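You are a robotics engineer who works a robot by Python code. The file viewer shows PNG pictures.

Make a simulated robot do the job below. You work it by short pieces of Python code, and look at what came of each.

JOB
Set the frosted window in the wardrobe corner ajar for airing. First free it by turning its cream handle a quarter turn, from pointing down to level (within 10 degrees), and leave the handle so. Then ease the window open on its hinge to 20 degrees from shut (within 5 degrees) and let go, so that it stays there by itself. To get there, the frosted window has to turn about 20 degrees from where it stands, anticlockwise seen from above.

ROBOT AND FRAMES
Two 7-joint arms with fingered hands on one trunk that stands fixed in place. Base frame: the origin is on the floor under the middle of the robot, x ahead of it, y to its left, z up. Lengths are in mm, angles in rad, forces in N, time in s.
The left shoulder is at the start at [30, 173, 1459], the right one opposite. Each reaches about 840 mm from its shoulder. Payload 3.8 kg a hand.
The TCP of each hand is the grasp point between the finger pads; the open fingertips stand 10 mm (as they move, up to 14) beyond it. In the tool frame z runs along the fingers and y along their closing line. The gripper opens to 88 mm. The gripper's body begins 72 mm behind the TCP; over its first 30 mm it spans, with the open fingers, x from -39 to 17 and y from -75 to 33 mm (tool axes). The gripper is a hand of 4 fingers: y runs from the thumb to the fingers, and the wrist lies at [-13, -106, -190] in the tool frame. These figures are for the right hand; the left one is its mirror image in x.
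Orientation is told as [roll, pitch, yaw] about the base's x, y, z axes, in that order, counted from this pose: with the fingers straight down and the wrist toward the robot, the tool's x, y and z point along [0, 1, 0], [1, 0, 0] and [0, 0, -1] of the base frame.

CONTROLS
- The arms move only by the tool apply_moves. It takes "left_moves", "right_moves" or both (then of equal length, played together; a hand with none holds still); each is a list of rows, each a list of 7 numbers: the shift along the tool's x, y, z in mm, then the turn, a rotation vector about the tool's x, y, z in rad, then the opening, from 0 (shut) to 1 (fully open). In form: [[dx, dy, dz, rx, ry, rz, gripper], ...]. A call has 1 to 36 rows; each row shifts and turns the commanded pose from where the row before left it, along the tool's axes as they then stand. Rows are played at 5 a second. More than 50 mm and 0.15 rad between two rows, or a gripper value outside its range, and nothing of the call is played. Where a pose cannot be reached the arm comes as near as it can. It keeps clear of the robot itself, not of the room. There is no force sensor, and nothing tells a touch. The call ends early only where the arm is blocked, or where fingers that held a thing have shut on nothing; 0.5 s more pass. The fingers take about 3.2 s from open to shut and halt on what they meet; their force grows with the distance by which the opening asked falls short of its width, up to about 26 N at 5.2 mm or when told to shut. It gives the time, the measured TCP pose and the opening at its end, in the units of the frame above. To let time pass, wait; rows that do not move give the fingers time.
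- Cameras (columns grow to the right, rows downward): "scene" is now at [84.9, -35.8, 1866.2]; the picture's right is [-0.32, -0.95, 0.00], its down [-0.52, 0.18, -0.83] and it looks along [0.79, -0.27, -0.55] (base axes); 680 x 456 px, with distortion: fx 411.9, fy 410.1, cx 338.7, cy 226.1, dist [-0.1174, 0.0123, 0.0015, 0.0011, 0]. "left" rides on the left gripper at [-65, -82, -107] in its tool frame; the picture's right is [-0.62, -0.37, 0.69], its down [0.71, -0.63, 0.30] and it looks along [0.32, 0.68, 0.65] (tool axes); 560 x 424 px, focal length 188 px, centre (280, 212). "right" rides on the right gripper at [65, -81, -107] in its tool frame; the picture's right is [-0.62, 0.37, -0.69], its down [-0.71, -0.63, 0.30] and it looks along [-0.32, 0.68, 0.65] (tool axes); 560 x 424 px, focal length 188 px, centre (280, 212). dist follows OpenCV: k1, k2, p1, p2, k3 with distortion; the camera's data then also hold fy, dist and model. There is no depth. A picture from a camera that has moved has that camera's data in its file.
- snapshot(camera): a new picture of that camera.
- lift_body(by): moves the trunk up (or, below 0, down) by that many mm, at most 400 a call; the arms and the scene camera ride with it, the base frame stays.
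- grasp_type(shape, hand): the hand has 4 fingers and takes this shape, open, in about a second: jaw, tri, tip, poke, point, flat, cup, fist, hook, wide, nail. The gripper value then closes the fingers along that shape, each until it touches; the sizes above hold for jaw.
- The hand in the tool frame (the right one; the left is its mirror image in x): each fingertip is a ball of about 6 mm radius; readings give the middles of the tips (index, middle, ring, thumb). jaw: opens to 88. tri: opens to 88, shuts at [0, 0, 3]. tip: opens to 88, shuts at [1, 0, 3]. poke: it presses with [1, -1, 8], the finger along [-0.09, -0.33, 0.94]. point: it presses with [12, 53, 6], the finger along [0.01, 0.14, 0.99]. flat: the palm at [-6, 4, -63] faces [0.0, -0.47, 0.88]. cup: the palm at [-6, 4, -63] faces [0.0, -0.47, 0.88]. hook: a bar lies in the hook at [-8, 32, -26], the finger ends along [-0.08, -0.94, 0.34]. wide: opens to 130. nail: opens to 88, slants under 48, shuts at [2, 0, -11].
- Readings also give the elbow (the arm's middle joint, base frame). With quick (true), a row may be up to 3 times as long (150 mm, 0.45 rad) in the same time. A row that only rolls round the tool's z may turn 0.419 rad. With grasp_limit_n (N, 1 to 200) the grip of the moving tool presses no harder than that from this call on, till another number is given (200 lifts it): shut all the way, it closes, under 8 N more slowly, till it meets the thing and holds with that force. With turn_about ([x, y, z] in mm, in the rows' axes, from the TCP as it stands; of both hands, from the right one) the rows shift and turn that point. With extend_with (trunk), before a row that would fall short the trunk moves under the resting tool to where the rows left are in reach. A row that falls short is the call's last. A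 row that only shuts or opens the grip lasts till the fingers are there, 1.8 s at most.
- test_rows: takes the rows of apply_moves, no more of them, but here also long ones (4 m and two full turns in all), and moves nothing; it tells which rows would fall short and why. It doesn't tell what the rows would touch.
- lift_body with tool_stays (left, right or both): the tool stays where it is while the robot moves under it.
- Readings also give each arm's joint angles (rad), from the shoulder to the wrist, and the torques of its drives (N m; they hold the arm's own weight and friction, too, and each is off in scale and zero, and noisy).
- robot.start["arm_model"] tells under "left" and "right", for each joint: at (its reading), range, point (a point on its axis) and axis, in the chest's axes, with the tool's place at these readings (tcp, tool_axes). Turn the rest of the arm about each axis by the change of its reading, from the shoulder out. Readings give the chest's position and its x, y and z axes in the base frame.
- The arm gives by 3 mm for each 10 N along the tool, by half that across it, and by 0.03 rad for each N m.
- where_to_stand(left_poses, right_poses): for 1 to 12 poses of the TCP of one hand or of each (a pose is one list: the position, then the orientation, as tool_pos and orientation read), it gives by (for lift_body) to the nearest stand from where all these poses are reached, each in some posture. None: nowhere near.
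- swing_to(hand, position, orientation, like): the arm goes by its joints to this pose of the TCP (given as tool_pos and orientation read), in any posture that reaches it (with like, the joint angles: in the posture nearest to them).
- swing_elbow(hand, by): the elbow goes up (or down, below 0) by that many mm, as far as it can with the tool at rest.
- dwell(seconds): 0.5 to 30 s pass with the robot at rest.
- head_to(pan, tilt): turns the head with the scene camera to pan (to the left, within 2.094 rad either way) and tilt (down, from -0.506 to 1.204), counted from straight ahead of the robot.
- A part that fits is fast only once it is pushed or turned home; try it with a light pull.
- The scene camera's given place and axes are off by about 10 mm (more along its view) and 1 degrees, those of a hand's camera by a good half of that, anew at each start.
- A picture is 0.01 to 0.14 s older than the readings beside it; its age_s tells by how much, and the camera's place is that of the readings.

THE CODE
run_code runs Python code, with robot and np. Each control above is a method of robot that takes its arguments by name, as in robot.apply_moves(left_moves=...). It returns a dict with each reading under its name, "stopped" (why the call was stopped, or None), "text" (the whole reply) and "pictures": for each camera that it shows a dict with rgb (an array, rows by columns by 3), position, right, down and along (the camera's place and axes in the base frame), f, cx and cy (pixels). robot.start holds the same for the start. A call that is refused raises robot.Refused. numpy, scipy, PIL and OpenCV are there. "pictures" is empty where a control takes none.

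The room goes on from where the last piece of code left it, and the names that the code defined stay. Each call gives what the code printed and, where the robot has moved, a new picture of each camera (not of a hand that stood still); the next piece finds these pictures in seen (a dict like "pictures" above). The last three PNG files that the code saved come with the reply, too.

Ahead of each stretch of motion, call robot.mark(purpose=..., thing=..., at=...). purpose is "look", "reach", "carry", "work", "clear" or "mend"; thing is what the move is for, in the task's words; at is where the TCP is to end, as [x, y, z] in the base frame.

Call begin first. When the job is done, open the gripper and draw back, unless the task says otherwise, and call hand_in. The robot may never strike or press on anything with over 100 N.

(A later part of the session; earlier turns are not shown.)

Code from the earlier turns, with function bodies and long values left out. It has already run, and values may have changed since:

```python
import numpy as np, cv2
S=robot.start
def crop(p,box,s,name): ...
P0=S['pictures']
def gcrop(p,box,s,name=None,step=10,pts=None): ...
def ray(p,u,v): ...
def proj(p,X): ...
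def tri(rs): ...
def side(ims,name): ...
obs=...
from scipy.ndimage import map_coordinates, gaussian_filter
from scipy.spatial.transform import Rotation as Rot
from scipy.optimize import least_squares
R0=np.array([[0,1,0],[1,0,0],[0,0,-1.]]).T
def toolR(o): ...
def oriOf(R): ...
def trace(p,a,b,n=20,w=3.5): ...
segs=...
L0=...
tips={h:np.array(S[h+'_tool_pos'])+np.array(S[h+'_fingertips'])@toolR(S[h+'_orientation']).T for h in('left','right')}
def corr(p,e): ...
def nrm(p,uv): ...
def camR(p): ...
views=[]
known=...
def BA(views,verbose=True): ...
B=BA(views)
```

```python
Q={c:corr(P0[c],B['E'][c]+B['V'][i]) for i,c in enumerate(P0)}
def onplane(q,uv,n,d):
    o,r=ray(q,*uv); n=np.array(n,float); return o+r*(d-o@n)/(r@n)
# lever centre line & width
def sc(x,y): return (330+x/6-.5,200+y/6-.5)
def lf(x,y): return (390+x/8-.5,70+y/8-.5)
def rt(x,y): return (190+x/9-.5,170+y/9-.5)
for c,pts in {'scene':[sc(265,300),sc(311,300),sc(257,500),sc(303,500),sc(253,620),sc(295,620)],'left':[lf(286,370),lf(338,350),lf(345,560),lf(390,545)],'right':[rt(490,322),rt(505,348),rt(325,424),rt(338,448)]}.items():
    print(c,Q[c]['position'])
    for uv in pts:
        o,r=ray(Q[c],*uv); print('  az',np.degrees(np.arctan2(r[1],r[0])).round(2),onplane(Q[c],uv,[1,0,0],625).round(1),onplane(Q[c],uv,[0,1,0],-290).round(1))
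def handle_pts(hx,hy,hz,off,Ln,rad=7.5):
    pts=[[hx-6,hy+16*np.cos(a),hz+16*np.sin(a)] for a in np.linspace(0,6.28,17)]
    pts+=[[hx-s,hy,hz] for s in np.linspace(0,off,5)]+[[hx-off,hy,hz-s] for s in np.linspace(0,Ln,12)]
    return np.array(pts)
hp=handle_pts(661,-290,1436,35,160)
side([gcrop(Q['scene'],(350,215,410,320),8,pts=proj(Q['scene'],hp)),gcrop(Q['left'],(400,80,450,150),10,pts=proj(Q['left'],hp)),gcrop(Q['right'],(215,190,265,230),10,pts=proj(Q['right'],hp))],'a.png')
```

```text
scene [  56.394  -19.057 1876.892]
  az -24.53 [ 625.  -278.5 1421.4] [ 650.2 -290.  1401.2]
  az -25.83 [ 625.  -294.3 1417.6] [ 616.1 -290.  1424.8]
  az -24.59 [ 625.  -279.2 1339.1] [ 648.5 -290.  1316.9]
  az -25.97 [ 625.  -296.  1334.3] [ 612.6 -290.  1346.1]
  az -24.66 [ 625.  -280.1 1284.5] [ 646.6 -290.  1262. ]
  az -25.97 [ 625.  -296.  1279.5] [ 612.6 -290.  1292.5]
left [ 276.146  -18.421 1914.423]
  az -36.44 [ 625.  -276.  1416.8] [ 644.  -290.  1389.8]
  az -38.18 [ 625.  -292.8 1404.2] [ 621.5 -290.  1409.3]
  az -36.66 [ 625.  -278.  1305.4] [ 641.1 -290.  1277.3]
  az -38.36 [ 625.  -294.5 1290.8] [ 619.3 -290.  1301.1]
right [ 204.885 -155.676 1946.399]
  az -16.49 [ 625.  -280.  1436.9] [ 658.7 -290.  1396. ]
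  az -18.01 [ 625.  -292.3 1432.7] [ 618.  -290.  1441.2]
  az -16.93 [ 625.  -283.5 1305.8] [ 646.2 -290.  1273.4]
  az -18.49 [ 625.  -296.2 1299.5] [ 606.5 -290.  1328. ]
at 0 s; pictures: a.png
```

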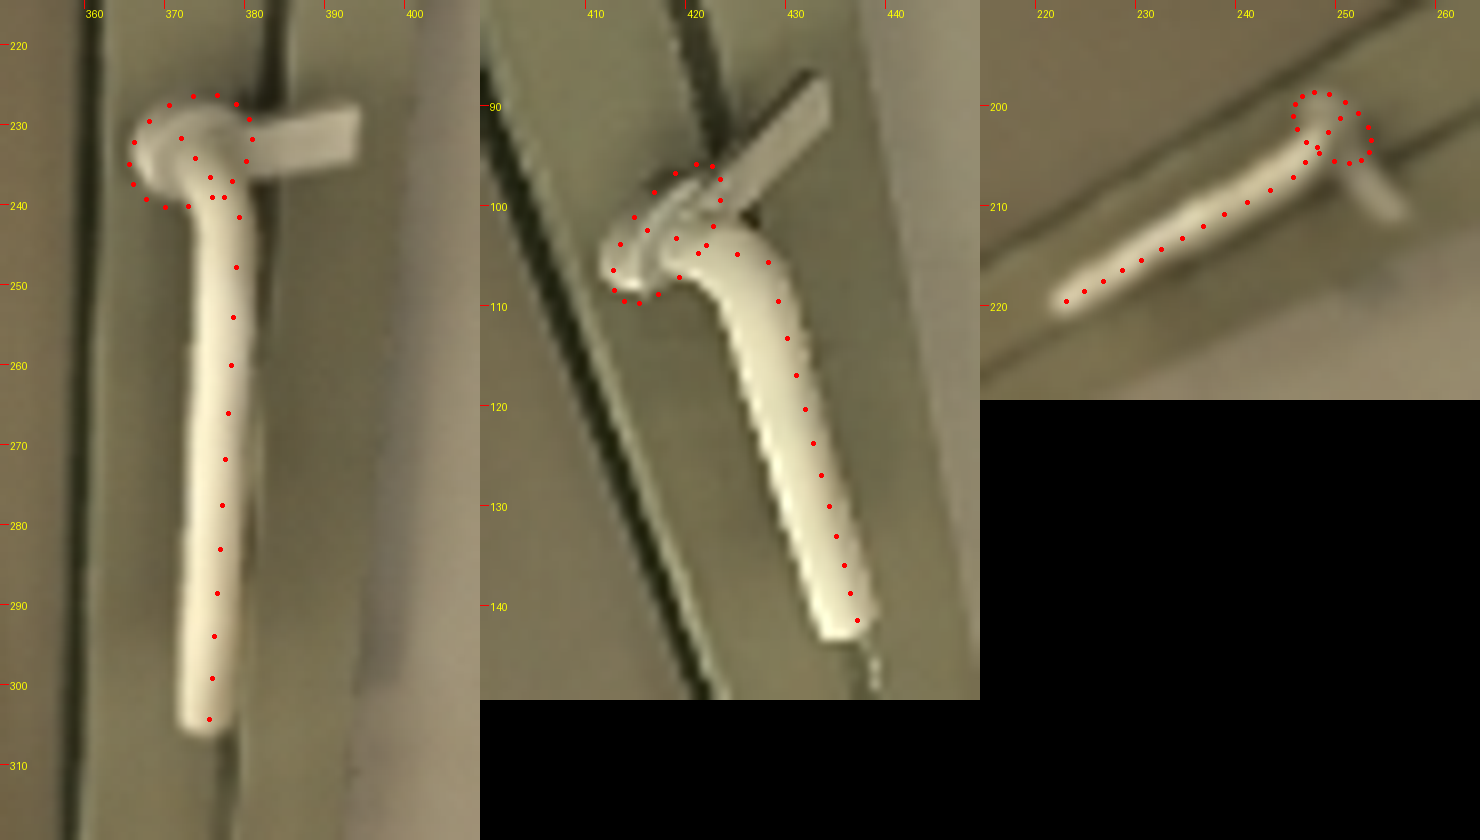

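```python
AM=S['arm_model']['right']
def FK(q,chest=np.array([0,0,1458.2])):
    R=np.eye(3);t=np.zeros(3);J=[]
    for i in range(7):
        p=np.array(AM['point'][i]);a=np.array(AM['axis'][i]);a/=np.linalg.norm(a)
        J.append(R@p+t+chest)
        Ri=Rot.from_rotvec(a*(q[i]-AM['at'][i])).as_matrix()
        t=t+R@(p-Ri@p);R=R@Ri
    return R@np.array(AM['tcp'])+t+chest,R@np.array(AM['tool_axes']).T,np.array(J)
lo,hi=np.array(AM['range']).T
def IK(p,R,q0,w=1.,chest=np.array([0,0,1458.2])):
    def r(q):
        a,b,_=FK(q,chest); return np.r_[a-p,300*Rot.from_matrix(b@R.T).as_rotvec(),w*(q-q0)]
    s=least_squares(r,np.clip(q0,lo+.03,hi-.03),bounds=(lo+.02,hi-.02)); return s.x,np.linalg.norm(s.fun[:6])
def rows_from(p,R,poses,grips):
    out=[]
    if np.isscalar(grips): grips=[grips]*len(poses)
    for (p2,R2),g in zip(poses,grips):
        out.append([*map(float,R.T@(p2-p)),*map(float,Rot.from_matrix(R.T@R2).as_rotvec()),float(g)]);p,R=p2,R2
    return out
def rotabout(p,R,c,axis,a):
    M=Rot.from_rotvec(np.array(axis,float)*a).as_matrix(); return c+M@(p-c),M@R
RA=np.array([[0,0,1],[0,-1,0],[1,0,0.]]).T
RB=np.array([[0,0,-1],[0,1,0],[1,0,0.]]).T
H=np.array([630,-290,1436.]);HG=np.array([700,314,0.])
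p0=np.array(S['right_tool_pos']);Rs=toolR(S['right_orientation']);q0=np.array(S['right_joint angles'])
for nm,Rg in(('A',RA),('B',RB)):
    g=H+[0,0,-100]
    key=[(g-[120,0,0],Rg),(g,Rg)]+[rotabout(g,Rg,H,[1,0,0],a) for a in np.radians([30,60,90])]
    key+=[rotabout(*key[-1],HG,[0,0,1],a) for a in np.radians([10,20])]
    print(nm,robot.test_rows(right_moves=rows_from(p0,Rs,key,1))['text'])
    q=q0;p,R=p0,Rs
    for p2,R2 in key:
        rv=Rot.from_matrix(R.T@R2).as_rotvec()
        for s in np.linspace(0,1,21)[1:]:
            q,e=IK(p+(p2-p)*s,R@Rot.from_rotvec(rv*s).as_matrix(),q)
        J=FK(q)[2];print(p2.round(),q.round(2),round(e,1),'elbow',J[3].round(),'wrist',J[5].round());p,R=p2,R2
```

```text
A right hand would fall short: row 1, 2 (row 1: joint 4 at its end (1 is at the shoulder); short by 230.0 mm and 0.873 rad; another posture of the arm reaches the last pose; with extend_with the robot looks for a place from which the rows are in reach)
right fingertips at the last pose, as now bent (base frame): [[811.0, -188.0, 1388.0], [807.0, -175.0, 1387.0], [800.0, -163.0, 1387.0], [808.0, -184.0, 1487.0]]
[ 510. -290. 1336.] [-0.15  0.94 -0.36  2.29  0.58 -1.67  1.56] 0.0 elbow [ 308. -202. 1622.] wrist [ 320. -184. 1323.]
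[ 630. -290. 1336.] [-0.13  1.02 -0.34  1.84  0.61 -1.37  1.36] 0.0 elbow [ 322. -196. 1598.] wrist [ 440. -184. 1323.]
[ 630. -240. 1349.] [-0.12  0.85 -0.13  1.91  0.74 -1.11  1.52] 0.0 elbow [ 294. -212. 1643.] wrist [ 440. -142. 1391.]
[ 630. -203. 1386.] [-0.05  0.65  0.04  1.93  0.88 -0.77  1.68] 0.0 elbow [ 254. -241. 1683.] wrist [ 440. -140. 1471.]
[ 630. -190. 1436.] [ 0.07  0.48  0.16  1.9   1.03 -0.37  1.84] 0.0 elbow [ 210. -272. 1709.] wrist [ 440. -177. 1542.]
[ 719. -194. 1436.] [-0.3   0.74 -0.51  1.47  1.26  0.2   1.72] 0.0 elbow [ 265. -196. 1681.] wrist [ 529. -215. 1542.]
[ 807. -184. 1436.] [-0.18  1.12 -0.7   0.75  1.06  0.65  2.11] 0.0 elbow [ 331. -184. 1578.] wrist [ 624. -237. 1542.]
B every row is in reach
right fingertips at the last pose, as now bent (base frame): [[807.0, -179.0, 1486.0], [813.0, -192.0, 1487.0], [815.0, -206.0, 1487.0], [808.0, -184.0, 1387.0]]
[ 510. -290. 1336.] [ 0.26  0.75 -0.54  2.05 -1.27 -1.59 -1.36] 0.0 elbow [ 259. -323. 1633.] wrist [ 320. -396. 1349.]
[ 630. -290. 1336.] [ 0.22  0.91 -0.46  1.62 -1.15 -1.41 -1.1 ] 0.0 elbow [ 294. -304. 1594.] wrist [ 440. -396. 1349.]
[ 630. -240. 1349.] [ 0.29  0.97 -0.25  1.68 -0.98 -1.58 -0.9 ] 0.0 elbow [ 302. -310. 1572.] wrist [ 440. -338. 1307.]
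[ 630. -203. 1386.] [ 0.33  0.99 -0.01  1.76 -0.78 -1.71 -0.69] 0.0 elbow [ 304. -312. 1564.] wrist [ 440. -267. 1301.]
[ 630. -190. 1436.] [ 0.38  0.98  0.26  1.85 -0.53 -1.77 -0.46] 0.0 elbow [ 299. -318. 1568.] wrist [ 440. -203. 1330.]
[ 719. -194. 1436.] [ 0.35  1.12  0.23  1.38 -0.67 -1.47 -0.16] 0.0 elbow [ 319. -303. 1529.] wrist [ 534. -240. 1330.]
[ 807. -184. 1436.] [ 0.23  1.54  0.15  0.37 -0.88 -1.09  0.41] 0.0 elbow [ 346. -230. 1411.] wrist [ 633. -260. 1330.]
at 0 s; pictures: scene
```

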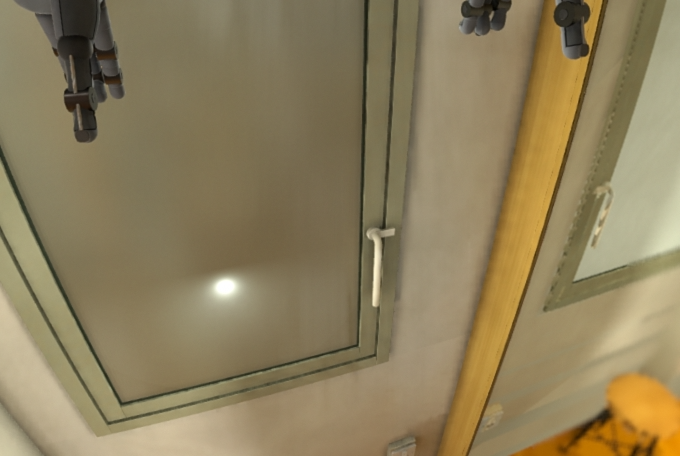

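```python
def graspR(b=12,a=4):
    return RB@Rot.from_rotvec([0,-np.radians(a),0]).as_matrix()@Rot.from_rotvec([np.radians(b),0,0]).as_matrix()
Rg=graspR();print(Rg)
def ease(n): 
    v=np.minimum(np.minimum(np.arange(1,n+1),np.arange(n,0,-1)),3.5); return np.cumsum(v)/v.sum()
def line(p,R,p2,R2,n):
    rv=Rot.from_matrix(R.T@R2).as_rotvec()
    return [(p+(p2-p)*s,R@Rot.from_rotvec(rv*s).as_matrix()) for s in ease(n)]
g=H+[0,0,-120]+5*Rg[:,2]
pre=g-75*Rg[:,2]
path=line(p0,Rs,pre,Rg,20)
rows=rows_from(p0,Rs,path,np.linspace(1,.6,20))
print(np.linalg.norm(np.array(rows)[:,:3],axis=1).max(),np.linalg.norm(np.array(rows)[:,3:6],axis=1).max())
key=[(g,Rg)]+[rotabout(g,Rg,H,[1,0,0],a) for a in np.radians([30,60,90])]
key+=[rotabout(*key[-1],HG,[0,0,1],a) for a in np.radians([10,20,23])]
print(robot.test_rows(right_moves=rows_from(p0,Rs,path+key,1))['text'])
q=q0
for p2,R2 in path+key:
    q,e=IK(p2,R2,q);J=FK(q)[2];print(p2.round(),q.round(2),round(e,1),'elbow',J[3].round(),'wrist',J[5].round())
```

```text
[[ 0.07   0.207  0.976]
 [ 0.     0.978 -0.208]
 [-0.998  0.015  0.068]]
34.55215989110097 0.11581671127902471
every row is in reach
right fingertips at the last pose, as now bent (base frame): [[840.0, -149.0, 1484.0], [845.0, -162.0, 1485.0], [847.0, -176.0, 1485.0], [821.0, -161.0, 1387.0]]
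[ 292. -221. 1836.] [-0.03 -0.09  0.58  0.9  -0.6   1.84  0.17] 0.0 elbow [  30. -266. 1769.] wrist [ 183. -231. 2024.]
[ 301. -223. 1818.] [-0.02 -0.17  0.49  1.07 -0.53  1.69  0.12] 0.0 elbow [   5. -269. 1767.] wrist [ 186. -228. 2003.]
[ 315. -225. 1792.] [-0.04 -0.26  0.4   1.29 -0.49  1.49  0.05] 0.0 elbow [ -22. -272. 1763.] wrist [ 190. -225. 1970.]
[ 330. -229. 1762.] [-0.06 -0.33  0.33  1.5  -0.5   1.28 -0.01] 0.0 elbow [ -44. -275. 1757.] wrist [ 194. -223. 1931.]
[ 346. -232. 1731.] [-0.08 -0.39  0.27  1.68 -0.53  1.09 -0.06] 0.0 elbow [ -60. -278. 1752.] wrist [ 199. -221. 1891.]
[ 362. -235. 1700.] [-0.09 -0.42  0.22  1.85 -0.58  0.89 -0.1 ] 0.0 elbow [ -71. -280. 1747.] wrist [ 204. -221. 1850.]
[ 378. -238. 1670.] [-0.08 -0.44  0.18  2.   -0.65  0.69 -0.12] 0.0 elbow [ -78. -281. 1745.] wrist [ 210. -223. 1808.]
[ 393. -241. 1639.] [-0.04 -0.45  0.16  2.13 -0.76  0.48 -0.11] 0.0 elbow [ -79. -277. 1746.] wrist [ 216. -226. 1765.]
[ 409. -245. 1609.] [ 0.11 -0.43  0.2   2.25 -0.91  0.24 -0.06] 0.0 elbow [ -73. -261. 1753.] wrist [ 223. -230. 1722.]
[ 425. -248. 1578.] [ 0.55 -0.43  0.45  2.35 -0.83 -0.1  -0.2 ] 0.0 elbow [ -53. -214. 1769.] wrist [ 232. -236. 1678.]
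[ 440. -251. 1547.] [ 0.82 -0.38  0.62  2.43 -0.65 -0.37 -0.49] 0.0 elbow [ -19. -202. 1778.] wrist [ 241. -244. 1634.]
[ 456. -254. 1517.] [ 0.96 -0.25  0.73  2.48 -0.51 -0.58 -0.81] 0.0 elbow [  18. -229. 1778.] wrist [ 251. -253. 1590.]
[ 472. -257. 1486.] [ 0.98 -0.04  0.74  2.5  -0.45 -0.75 -1.12] 0.0 elbow [  56. -281. 1763.] wrist [ 263. -263. 1547.]
[ 488. -260. 1455.] [ 0.96  0.16  0.69  2.48 -0.49 -0.88 -1.36] 0.0 elbow [  94. -330. 1735.] wrist [ 276. -274. 1504.]
[ 503. -264. 1425.] [ 0.95  0.35  0.63  2.43 -0.6  -0.97 -1.54] 0.0 elbow [ 127. -368. 1699.] wrist [ 290. -286. 1461.]
[ 519. -267. 1394.] [ 0.94  0.52  0.56  2.35 -0.75 -1.02 -1.66] 0.0 elbow [ 154. -395. 1660.] wrist [ 305. -300. 1419.]
[ 535. -270. 1364.] [ 0.93  0.67  0.5   2.24 -0.9  -1.05 -1.74] 0.0 elbow [ 177. -413. 1620.] wrist [ 322. -314. 1378.]
[ 548. -273. 1337.] [ 0.92  0.78  0.45  2.13 -1.03 -1.07 -1.78] 0.0 elbow [ 193. -422. 1588.] wrist [ 337. -326. 1343.]
[ 557. -275. 1320.] [ 0.91  0.85  0.42  2.05 -1.11 -1.07 -1.79] 0.0 elbow [ 203. -425. 1567.] wrist [ 348. -335. 1321.]
[ 562. -275. 1311.] [ 0.91  0.89  0.41  2.01 -1.16 -1.08 -1.79] 0.0 elbow [ 208. -426. 1556.] wrist [ 354. -340. 1309.]
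[ 635. -291. 1316.] [ 0.81  0.97  0.42  1.71 -1.19 -0.96 -1.61] 0.0 elbow [ 236. -411. 1539.] wrist [ 427. -355. 1315.]
[ 635. -231. 1332.] [ 0.83  1.09  0.59  1.79 -1.04 -1.1  -1.44] 0.0 elbow [ 246. -411. 1502.] wrist [ 427. -286. 1298.]
[ 635. -187. 1375.] [ 0.84  1.19  0.8   1.88 -0.86 -1.22 -1.28] 0.0 elbow [ 255. -406. 1476.] wrist [ 427. -217. 1319.]
[ 635. -170. 1435.] [ 0.85  1.28  1.05  1.95 -0.64 -1.33 -1.12] 0.0 elbow [ 260. -402. 1457.] wrist [ 427. -168. 1371.]
[ 720. -174. 1435.] [ 0.75  1.3   1.02  1.54 -0.81 -0.96 -0.78] 0.0 elbow [ 282. -377. 1456.] wrist [ 515. -209. 1371.]
[ 804. -163. 1435.] [ 0.48  1.39  0.86  0.91 -1.2  -0.74 -0.11] 0.0 elbow [ 328. -302. 1450.] wrist [ 608. -233. 1371.]
[ 829. -157. 1435.] [ 0.32  1.48  0.73  0.53 -1.38 -0.73  0.27] 0.0 elbow [ 344. -248. 1435.] wrist [ 637. -237. 1371.]
at 0 s; pictures: scene
```

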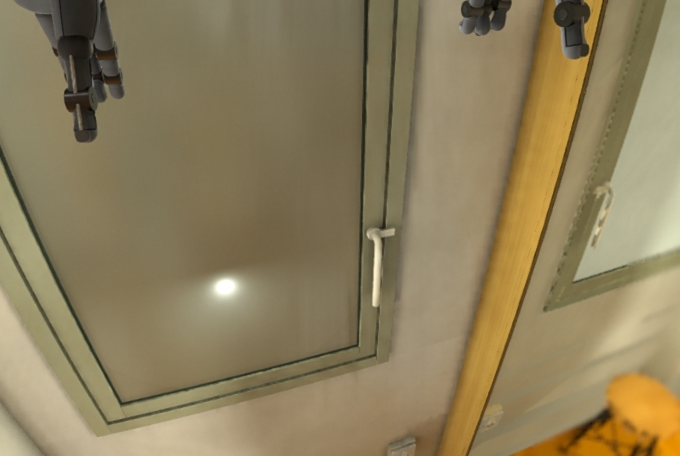

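```python
path=[(p+np.array([75*np.sin(np.pi*s),0,0]),R) for (p,R),s in zip(line(p0,Rs,pre,Rg,20),ease(20))]
rows=rows_from(p0,Rs,path,np.linspace(1,.6,20))
t=robot.test_rows(right_moves=rows_from(p0,Rs,path+key,1))['text'];print(t)
if t.startswith('every row'):
    robot.mark(purpose='reach',thing='cream handle of the frosted window',at=[float(v) for v in g])
    r=robot.apply_moves(right_moves=rows);print(r['text'])
    cur=path[-1]
```

```text
every row is in reach
right fingertips at the last pose, as now bent (base frame): [[840.0, -150.0, 1484.0], [845.0, -162.0, 1485.0], [847.0, -177.0, 1485.0], [821.0, -161.0, 1387.0]]
clock: 6.5
left_tool_pos: [359.5, 49.6, 1803.3]
left_orientation: [-0.001, 0.0, 0.0]
left_finger_gap: 87.7
left_shape: jaw
left_fingertips: [[-4.0, 48.5, 2.1], [8.7, 50.1, 2.6], [23.4, 49.9, -0.2], [0.3, -49.8, 1.4]]
left_joint angles: [-0.873, 0.239, 0.054, 0.892, -0.73, 1.759, 0.569]
left_joint torques: [-1.75, -4.48, 0.99, -3.59, -0.21, -0.52, 0.0]
left_elbow: [101.2, 200.2, 1779.3]
right_tool_pos: [552.6, -266.6, 1411.8]
right_orientation: [-1.36, -0.182, 1.147]
right_finger_gap: 59.9
right_shape: jaw
right_fingertips: [[5.1, 36.1, 3.0], [-9.9, 36.7, 2.2], [-22.9, 37.2, 0.1], [-0.3, -37.0, 1.8]]
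right_joint angles: [-1.71, -1.461, -1.538, 2.251, -2.861, 0.609, -0.19]
right_joint torques: [-2.94, 10.03, 6.55, 0.74, -0.34, -0.21, 0.06]
right_elbow: [109.5, -482.7, 1384.5]
right hand out of reach, approached as far as the arm can: row 16 (row 16: joint 2, 5 at its end (1 is at the shoulder); short by 18.0 mm and 0.07 rad)
right joints allow a turn about the tool's z of: [0.0, -1.92]
trunk travel left (down, up): [-466.0, 124.0]
chest position: [-0.1, 0.5, 1458.2]
chest axes: [[1.0, 0.0001, 0.0], [-0.0001, 1.0, -0.0002], [0.0, 0.0002, 1.0]]
head pan, tilt: [-0.33, 0.583]
at 7 s; pictures: scene, right
```

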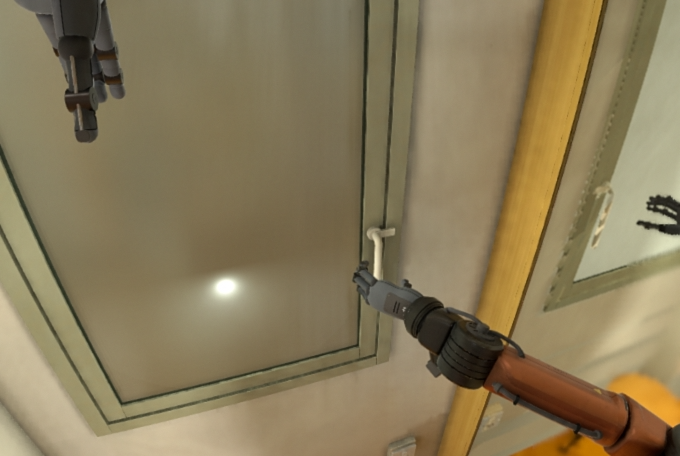

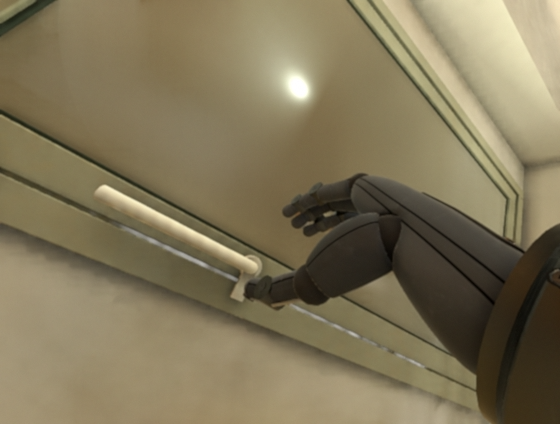

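```python
r1=r; P1=dict(seen)
qc=np.array(r['right_joint angles']);pc=np.array(r['right_tool_pos']);Rc=toolR(r['right_orientation'])
print(FK(qc)[0],pc)
print(robot.test_rows(right_moves=rows_from(pc,Rc,[(pre,Rg)]+key,.6))['text'])
HP=np.array([[5,42,9],[-23,43,6],[0,-43,8],[20,55,-40],[-39,55,-40],[0,-50,-40],[65,-81,-107]])
def sweep(qa,qb):
    X=[];T=[];E=[];W=[]
    for s in np.linspace(0,1,41):
        p,R,J=FK(qa+(qb-qa)*s);X.append(p+HP@R.T);T.append(p);E.append(J[3]);W.append(J[5])
    return map(np.array,(X,T,E,W))
for back in (75,110):
  for seed in ([0,.8,-.9,2,-1.2,-1.6,-1.2],[.3,.75,-.5,2,-1.2,-1.5,-1.4],[.6,.75,0,2,-1.2,-1.3,-1.5],[.91,.89,.41,2,-1.16,-1.08,-1.79],[1.15,1.2,.9,2,-1.16,-.8,-2.1],[1.25,1.6,1.3,2,-1.16,-.5,-2.4],[1.25,1.9,1.6,2,-1.16,-.3,-2.6]):
    qt,e=IK(g-back*Rg[:,2],Rg,np.array(seed))
    X,T,E,W=sweep(qc,qt)
    u=(T[-1]-T[0]);L=np.linalg.norm(u);u/=L;d=T-T[0];dev=np.linalg.norm(d-np.clip(d@u,0,L)[:,None]*u,axis=1).max()
    print(back,qt.round(2),round(e,1),'hand max',X.reshape(-1,3).max(0).round(),'min',X.reshape(-1,3).min(0).round(),'dev',round(dev),'elbow y',E[:,1].min().round(),'wrist y',W[:,1].min().round())
```

```text
[ 551.932 -266.784 1411.549] [ 552.6 -266.6 1411.8]
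right hand would fall short: row 1, 2, 3, 4, 5, 6, 7, 8 (row 1: joint 2, 5 at its end (1 is at the shoulder); short by 98.0 mm and 0.349 rad; another posture of the arm reaches the last pose; with extend_with the robot looks for a place from which the rows are in reach)
right fingertips at the last pose, as now bent (base frame): [[838.0, -150.0, 1471.0], [842.0, -163.0, 1471.0], [844.0, -177.0, 1473.0], [824.0, -159.0, 1400.0]]
75 [ 0.04  0.98 -0.65  2.01 -0.79 -1.7  -1.37] 0.0 hand max [ 586. -161. 1600.] min [ 353. -400. 1238.] dev 184 elbow y -497.0 wrist y -390.0
75 [ 0.27  0.88 -0.37  2.01 -0.92 -1.53 -1.52] 0.0 hand max [ 583. -161. 1619.] min [ 343. -419. 1238.] dev 214 elbow y -497.0 wrist y -398.0
75 [ 0.58  0.83  0.01  2.01 -1.05 -1.32 -1.66] 0.0 hand max [ 580. -160. 1654.] min [ 327. -440. 1238.] dev 254 elbow y -498.0 wrist y -404.0
75 [ 0.91  0.89  0.41  2.01 -1.16 -1.08 -1.79] 0.0 hand max [ 580. -154. 1686.] min [ 310. -459. 1238.] dev 292 elbow y -498.0 wrist y -407.0
75 [ 1.25  1.1   0.86  2.01 -1.27 -0.72 -1.96] 0.0 hand max [ 580. -131. 1716.] min [ 298. -476. 1238.] dev 325 elbow y -497.0 wrist y -404.0
75 [ 1.49  1.51  1.26  2.01 -1.25 -0.24 -2.29] 0.0 hand max [ 580.  -74. 1738.] min [ 297. -479. 1202.] dev 341 elbow y -498.0 wrist y -395.0
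75 [ 1.52  1.62  1.34  2.01 -1.05 -0.13 -2.57] 0.0 hand max [ 580.  -55. 1737.] min [ 297. -477. 1189.] dev 338 elbow y -498.0 wrist y -392.0
110 [ 0.04  0.97 -0.66  2.13 -0.82 -1.79 -1.45] 0.0 hand max [ 577. -148. 1584.] min [ 350. -389. 1236.] dev 173 elbow y -497.0 wrist y -382.0
110 [ 0.28  0.86 -0.38  2.13 -0.95 -1.61 -1.6 ] 0.0 hand max [ 577. -151. 1602.] min [ 341. -410. 1236.] dev 200 elbow y -497.0 wrist y -391.0
110 [ 0.61  0.81 -0.    2.13 -1.06 -1.38 -1.74] 0.0 hand max [ 577. -154. 1636.] min [ 324. -432. 1236.] dev 239 elbow y -498.0 wrist y -399.0
110 [ 0.95  0.86  0.4   2.13 -1.16 -1.14 -1.87] 0.0 hand max [ 577. -151. 1667.] min [ 307. -449. 1236.] dev 277 elbow y -498.0 wrist y -403.0
110 [ 1.31  1.08  0.84  2.13 -1.25 -0.77 -2.04] 0.0 hand max [ 577. -131. 1698.] min [ 294. -469. 1236.] dev 311 elbow y -497.0 wrist y -401.0
110 [ 1.55  1.46  1.2   2.13 -1.21 -0.32 -2.35] 0.0 hand max [ 577.  -83. 1715.] min [ 293. -475. 1192.] dev 325 elbow y -498.0 wrist y -394.0
110 [ 1.6   1.59  1.29  2.13 -1.04 -0.18 -2.6 ] 0.0 hand max [ 577.  -64. 1716.] min [ 293. -474. 1175.] dev 324 elbow y -498.0 wrist y -391.0
at 7 s; pictures: scene
```

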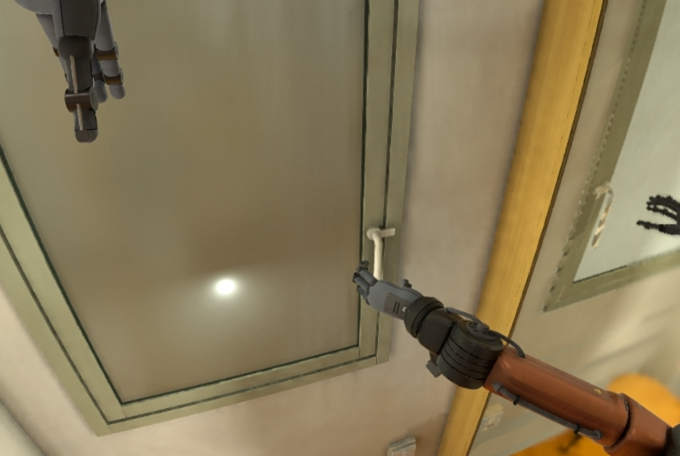

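```python
q1=corr(P1['right'],B['E']['right'])
def linepts(B,zs=np.linspace(1110,2100,60)):
    out=[]
    for k,(a,u) in B['LN'].items():
        out+=[a+u*s for s in (zs if k[-1]!='B' else np.linspace(-270,270,20))]
    return np.array(out)
def front(q,X): return X[(X-q['position'])@q['along']>20]
hp=handle_pts(661,-290,1436,31,165)
gcrop(q1,(0,0,560,424),3,'a.png',step=50,pts=proj(q1,front(q1,np.vstack([linepts(B),hp]))))
gcrop(q1,(85,170,285,320),7,'b.png',step=10)
gcrop(P1['scene'],(340,215,430,325),9,'c.png',pts=proj(corr(P1['scene'],B['E']['scene']),pc+np.array(r1['right_fingertips'])@Rc.T))
```

```text
at 7 s; pictures: a.png, b.png, c.png
```

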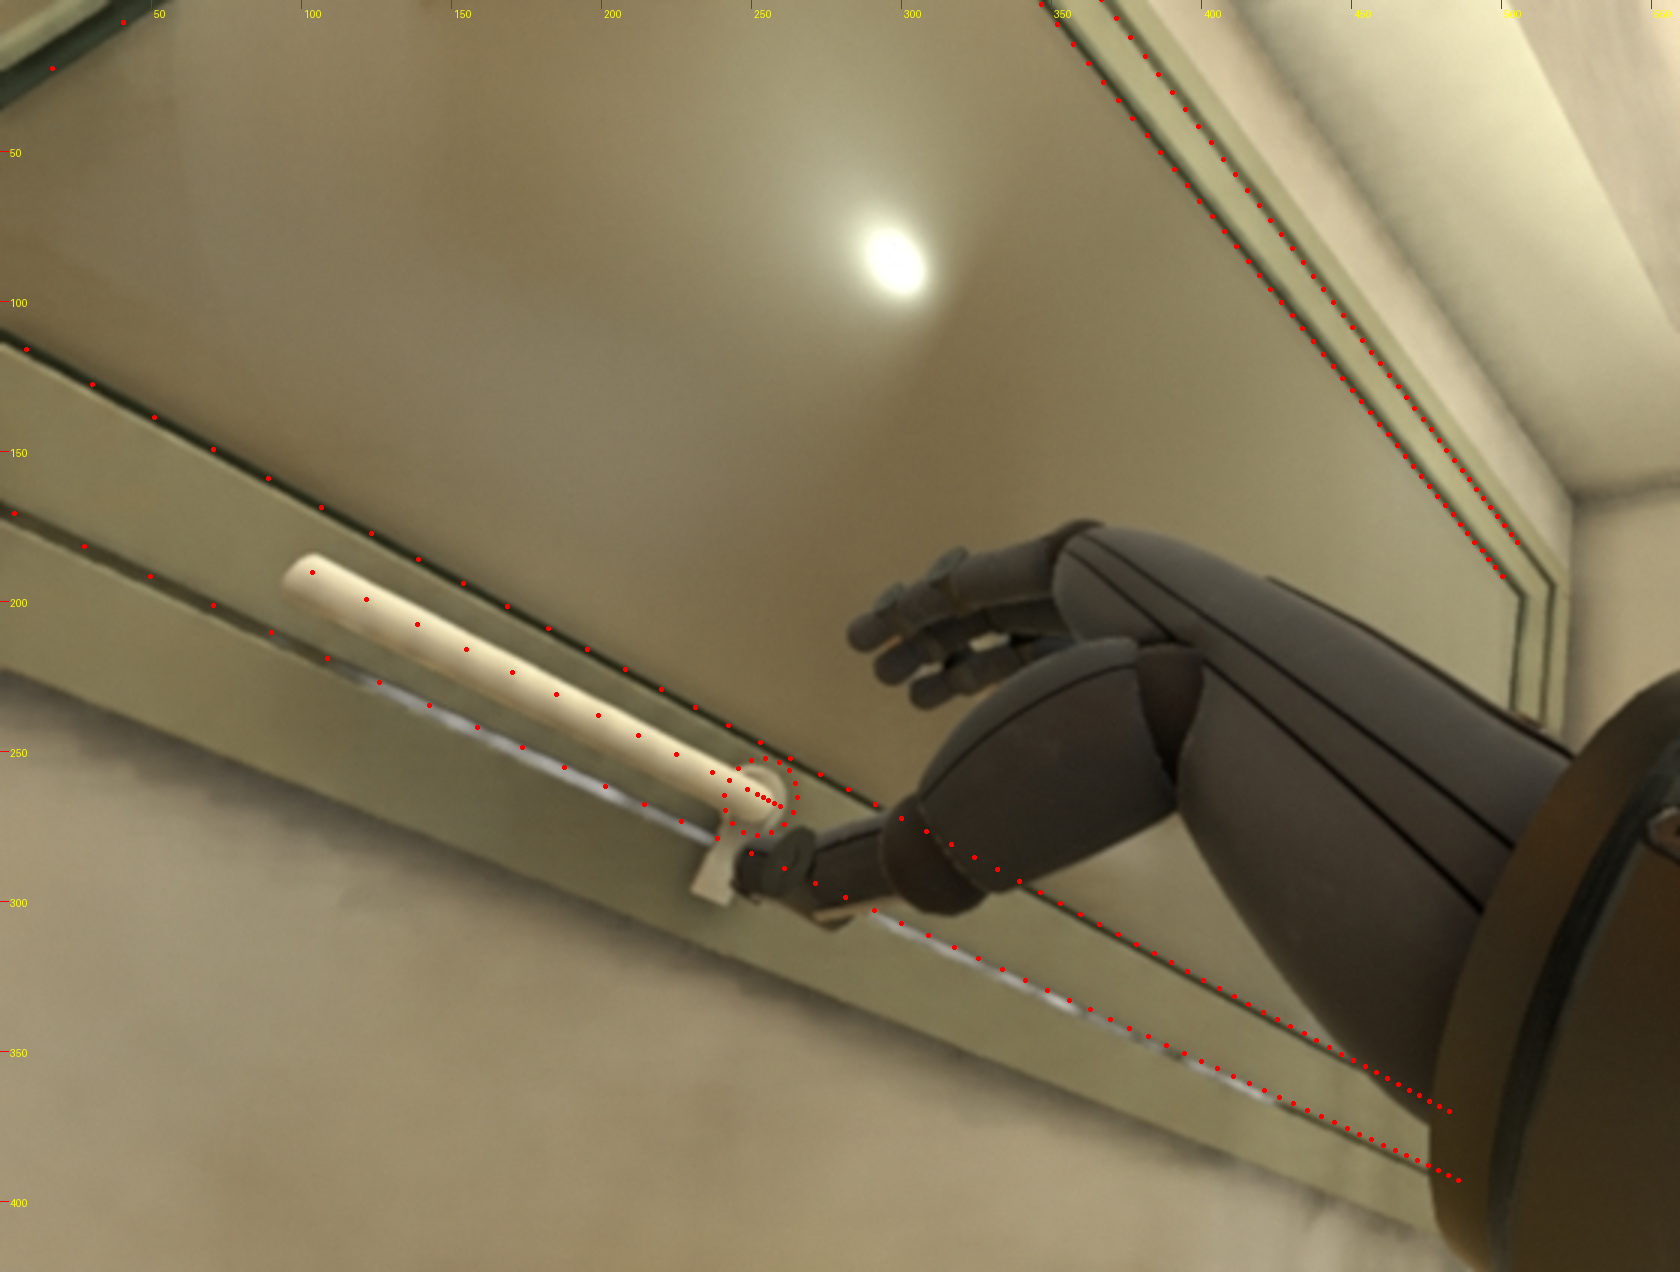

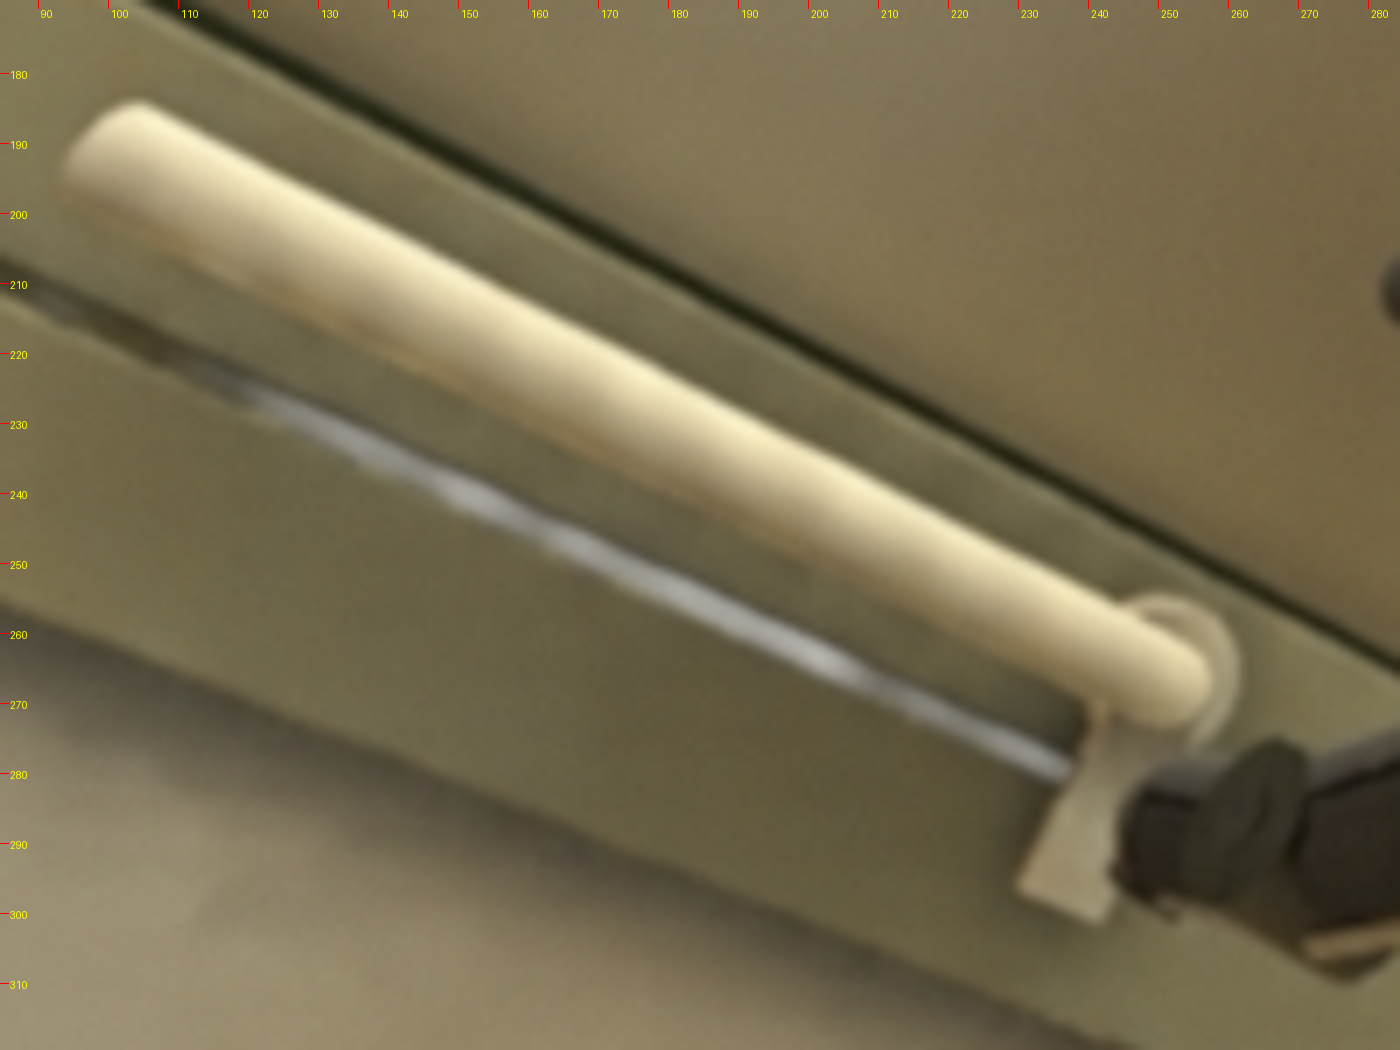

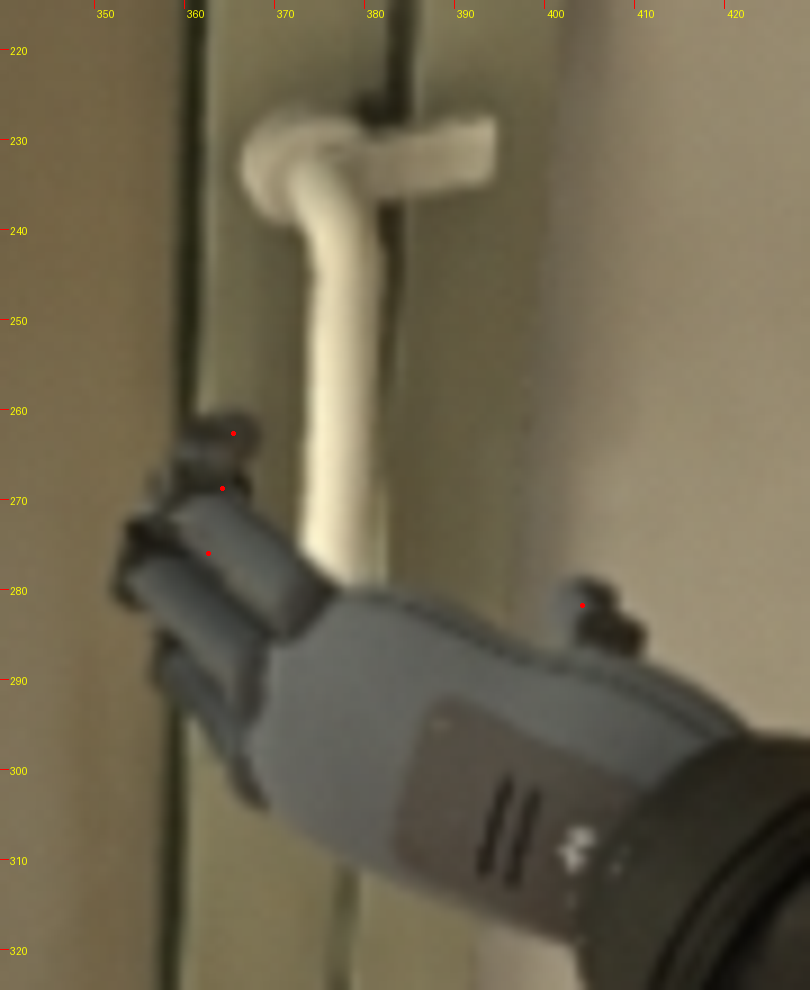

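```python
p=P1['right']
s1={'glassR':[((3,113),(288,266)),((345,298),(448,353))],'gapR':[((3,171),(85,209))],'glassL':[((350,3),(503,193))],'gapL':[((371,3),(514,190))]}
L1={k:np.vstack([trace(p,a,b,n=int(max(4,np.hypot(*(np.array(a)-b))/12)),w=5) for a,b in ss]) for k,ss in s1.items()}
tp=pc+np.array(r1['right_fingertips'])@Rc.T
views.append(dict(cam='right',p=p,lines={k:nrm(p,v) for k,v in L1.items()},pts={'tip':(100,192),'tongue':(235.8,298.8),'rose':(251.3,265.3)},known=[(tp[0],(287.3,211.7),1),(tp[1],(296.3,222.7),1),(tp[2],(308,231),1)]))
views.append(dict(cam='scene',p=P1['scene'],lines={},pts={'tongue':obs['tongue']['scene']},known=[(tp[2],(365,263.3),1),(tp[3],(404,282),1)]))
B=BA(views)
qt,e=IK(pre,Rg,np.array([0.1,.95,-.58,2,-.82,-1.66,-1.4]));print(qt,e)
robot.mark(purpose='mend',thing='arm posture for reaching the cream handle',at=[float(v) for v in pre])
try:
    r=robot.swing_to(hand='right',position=[float(v) for v in pre],orientation=[float(v) for v in oriOf(Rg)],like=[float(v) for v in qt]);print(r['text'])
except robot.Refused as ex: print('refused',ex)
```

```text
cost 42.466074398422556 521
{'scene': array([  0.009,  -0.005,   0.004,  -6.147,   8.669, -32.557]), 'left': array([ 0.002,  0.005, -0.005, -1.465, -2.549, -4.711]), 'right': array([-0.001,  0.007, -0.003, -4.791,  0.651,  3.08 ])}
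win [ 661.055   -0.001  312.192 -311.532 1068.057    8.813  268.824 -268.008 1112.044] [1.507 0.003 1.873 1.919 3.041 0.538 1.748 1.676 2.605]
floorcorner [ 657.7 -603.7    0.4] [ 5.6  6.1 10. ] n,t -2.7 -602.9
frameBL [ 659.9  348.1 1029.6] [4.4 3.8 7.4] n,t -1.5 348.9
frameBR [ 656.3 -348.3 1036.1] [4.8 3.  8. ] n,t -4.4 -347.5
rose [ 658.  -290.1 1435.3] [2.  1.1 1.2] n,t -2.8 -289.3
stoolfoot [353.7 134.8   0.9] [ 4.   4.8 10. ] n,t -307.6 135.2
tip [ 629.9 -291.4 1271.1] [2.8 0.9 1.7] n,t -30.8 -290.6
tongue [ 650.6 -331.3 1434.5] [1.8 1.  1.1] n,t -10.1 -330.5
[ 0.092  0.947 -0.584  2.008 -0.827 -1.662 -1.413] 8.87605065793236e-05
clock: 11.8
left_tool_pos: [360.1, 49.2, 1803.2]
left_orientation: [-0.001, 0.0, 0.0]
left_finger_gap: 87.7
left_shape: jaw
left_fingertips: [[-4.0, 48.5, 2.1], [8.7, 50.1, 2.6], [23.4, 49.9, -0.2], [0.3, -49.8, 1.4]]
left_joint angles: [-0.873, 0.239, 0.054, 0.892, -0.73, 1.759, 0.569]
left_joint torques: [-1.87, -4.25, 1.07, -3.82, -0.24, -0.45, -0.01]
left_elbow: [101.2, 200.2, 1779.3]
right_tool_pos: [561.0, -276.7, 1310.6]
right_orientation: [-1.635, -0.014, 1.364]
right_finger_gap: 60.0
right_shape: jaw
right_fingertips: [[5.1, 36.1, 3.0], [-9.9, 36.7, 2.2], [-22.9, 37.2, 0.1], [-0.3, -37.0, 1.8]]
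right_joint angles: [0.096, 0.946, -0.581, 2.007, -0.833, -1.658, -1.414]
right_joint torques: [-4.8, -12.01, -0.74, -1.74, 0.07, -0.62, 0.04]
right_elbow: [307.6, -273.3, 1597.2]
trunk travel left (down, up): [-466.0, 124.0]
chest position: [0.3, 0.2, 1458.2]
chest axes: [[1.0, 0.0, -0.0003], [0.0, 1.0, 0.0], [0.0003, 0.0, 1.0]]
head pan, tilt: [-0.33, 0.583]
at 12 s; pictures: scene, right
```

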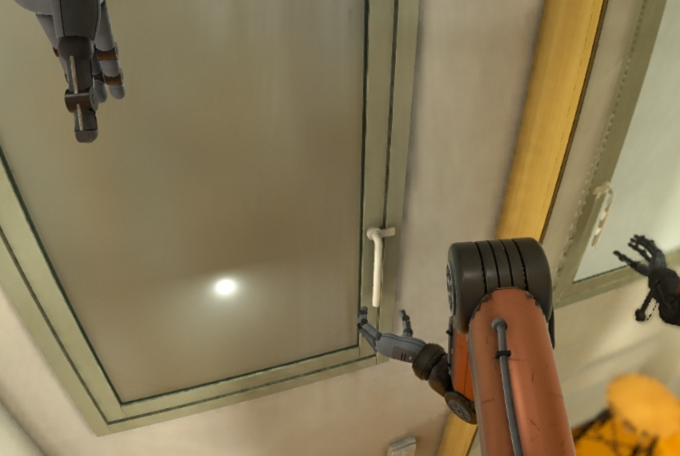

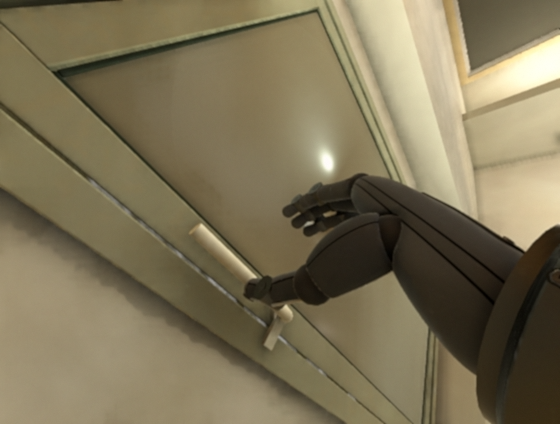

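```python
r2=r;P2=dict(seen)
q2=corr(P2['right'],B['E']['right'])
hp=handle_pts(661,-290.7,1435,31,164)
gcrop(q2,(170,205,320,365),7,'a.png',step=10,pts=proj(q2,front(q2,np.vstack([linepts(B),hp]))))
pc=np.array(r['right_tool_pos']);Rc=toolR(r['right_orientation'])
H=np.array([630,-290.7,1435.])
g=H+[0,0,-120]+5*Rg[:,2]
key=[(g,Rg)]+[rotabout(g,Rg,H,[1,0,0],a) for a in np.radians(np.linspace(6,90,15))]
key+=[rotabout(*key[-1],HG,[0,0,1],a) for a in np.radians(np.linspace(2,22,11))]
print(robot.test_rows(right_moves=rows_from(pre,Rg,key,.6))['text'])
```

```text
every row is in reach
right fingertips at the last pose, as now bent (base frame): [[829.0, -152.0, 1467.0], [833.0, -165.0, 1467.0], [835.0, -180.0, 1469.0], [815.0, -162.0, 1396.0]]
at 12 s; pictures: scene, a.png
```

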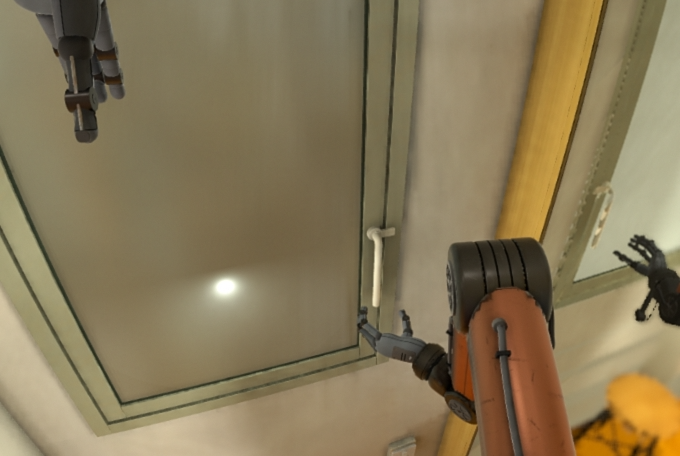

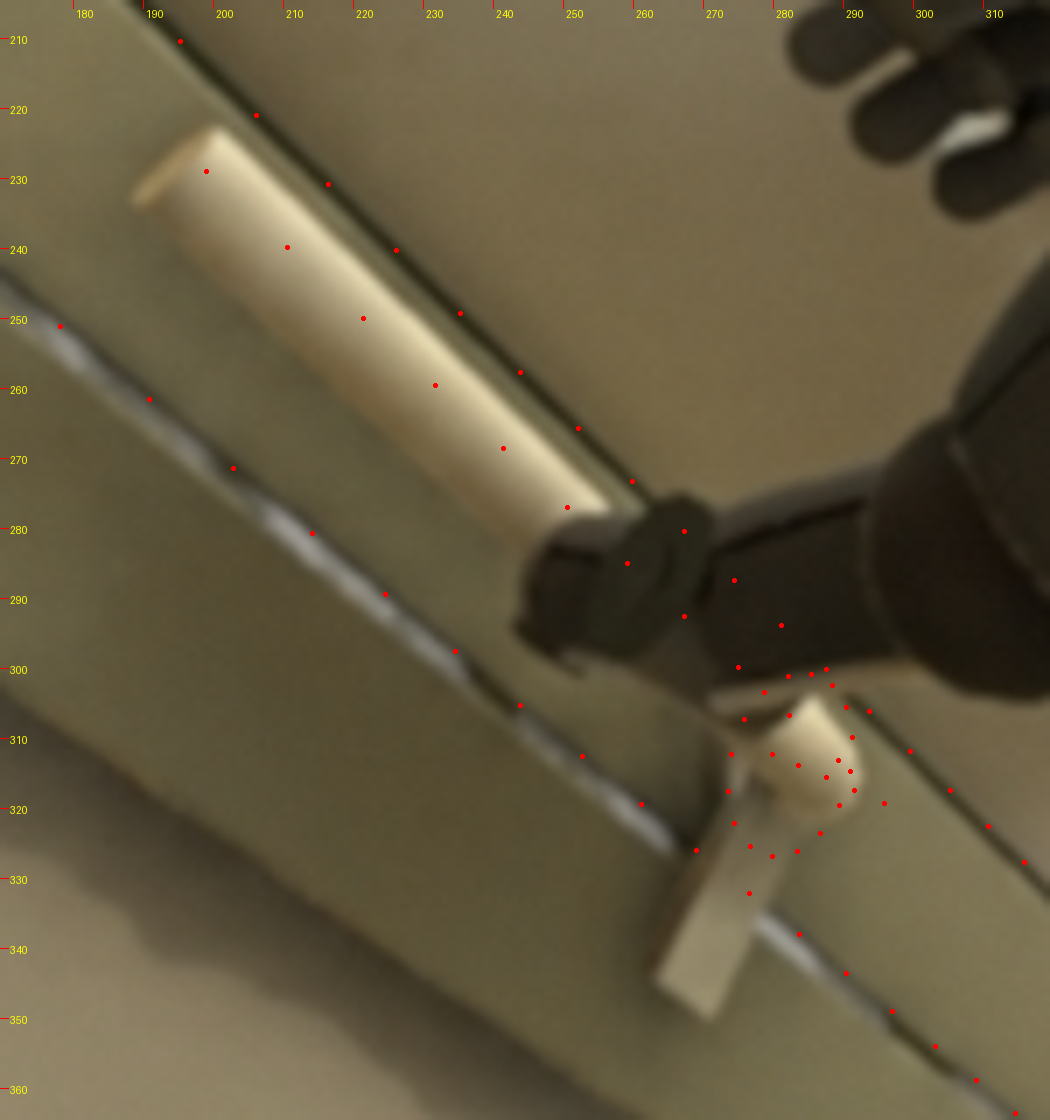

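```python
p=P2['right']
s2={'glassR':[((66,82),(258,273)),((296,308),(405,410))],'gapR':[((3,105),(70,160))],'glassL':[((321,16),(385,170))]}
L2={k:np.vstack([trace(p,a,b,n=int(max(4,np.hypot(*(np.array(a)-b))/12)),w=5) for a,b in ss]) for k,ss in s2.items()}
tp=pc+np.array(r2['right_fingertips'])@Rc.T
views.append(dict(cam='right',p=p,lines={k:nrm(p,v) for k,v in L2.items()},pts={'tip':(194.2,228.3),'tongue':(267.2,347.3)},known=[]))
B=BA(views)
gcrop(p,(0,0,560,424),2,'a.png',step=50,pts=np.vstack(list(L2.values())))
```

```text
cost 50.349646443483024 584
{'scene': array([  0.009,  -0.006,   0.004,  -5.686,   8.717, -32.49 ]), 'left': array([ 0.002,  0.004, -0.006, -1.375, -2.704, -4.794]), 'right': array([ 0.   ,  0.007, -0.004, -4.732,  0.893,  3.163])}
win [ 661.373   -0.     311.81  -312.35  1068.067    8.446  268.18  -268.516 1112.555] [1.177 0.002 1.788 1.586 2.568 0.454 1.667 1.408 2.237]
floorcorner [ 659.  -603.5    0.4] [ 5.5  6.1 10. ] n,t -2.4 -603.5
frameBL [ 660.   348.5 1029.5] [4.3 3.6 7.2] n,t -1.4 348.5
frameBR [ 656.9 -348.1 1036.2] [4.7 3.  7.9] n,t -4.5 -348.1
rose [ 658.5 -289.9 1435.3] [1.9 1.1 1.2] n,t -2.9 -289.9
stoolfoot [354.3 134.6   0.9] [ 4.   4.7 10. ] n,t -307.1 134.6
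tip [ 633.8 -291.8 1269.1] [1.7 0.7 1. ] n,t -27.5 -291.8
tongue [ 651.4 -331.6 1434.5] [1.4 0.8 1. ] n,t -9.9 -331.5
at 12 s; pictures: a.png
```

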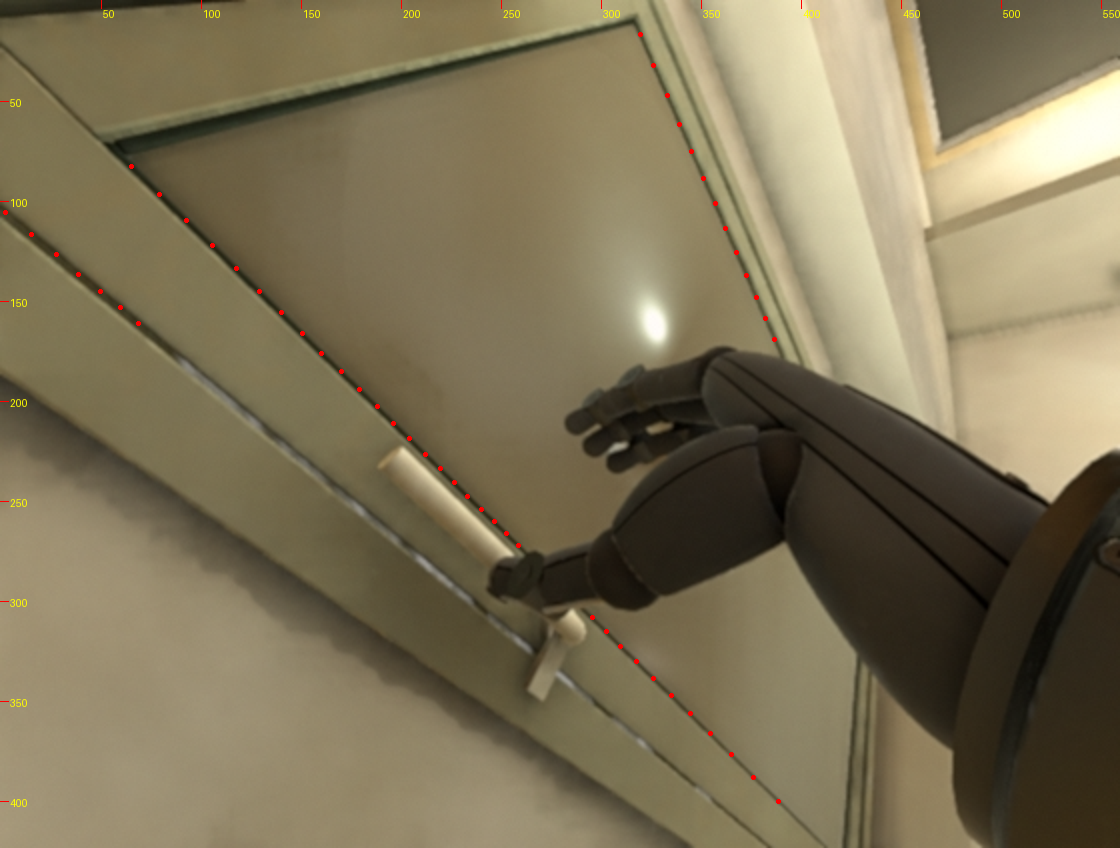

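```python
H=np.array([633,-291.2,1435.])
g=H+[0,0,-120]+2*Rg[:,2]
path=line(pre,Rg,g,Rg,6)
rows=rows_from(pre,Rg,path,[.56,.52,.48,.44,.40,.36])+[[0,0,0,0,0,0,0]]
robot.mark(purpose='reach',thing='cream handle of the frosted window',at=[float(v) for v in g])
r=robot.apply_moves(right_moves=rows)
def rep(r): print('\n'.join(l for l in r['text'].split('\n') if not l.startswith(('left_','trunk','head'))))
rep(r)
s=robot.snapshot(camera='right')['pictures']['right'];s2_=robot.snapshot(camera='scene')['pictures']['scene']
side([gcrop(s,(190,170,360,340),5),gcrop(s2_,(335,215,435,345),6)],'a.png')
```

```text
clock: 15.3
right_tool_pos: [642.4, -294.5, 1315.1]
right_orientation: [-1.636, -0.01, 1.359]
right_finger_gap: 5.5
right_shape: jaw
right_fingertips: [[4.2, 4.4, 1.9], [-9.0, 4.0, 2.1], [-23.3, 10.2, -0.5], [0.1, -5.1, 0.0]]
right_joint angles: [0.113, 1.012, -0.55, 1.691, -0.803, -1.475, -1.244]
right_joint torques: [-4.48, -10.99, -0.64, -0.06, -0.88, -1.12, 0.15]
right_elbow: [316.5, -271.3, 1578.3]
right joints allow a turn about the tool's z of: [6.283, -2.793]
chest position: [3.3, -1.0, 1457.8]
chest axes: [[1.0, 0.0002, -0.0023], [-0.0002, 1.0, 0.0004], [0.0023, -0.0004, 1.0]]
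at 15 s; pictures: scene, right, left, a.png
```

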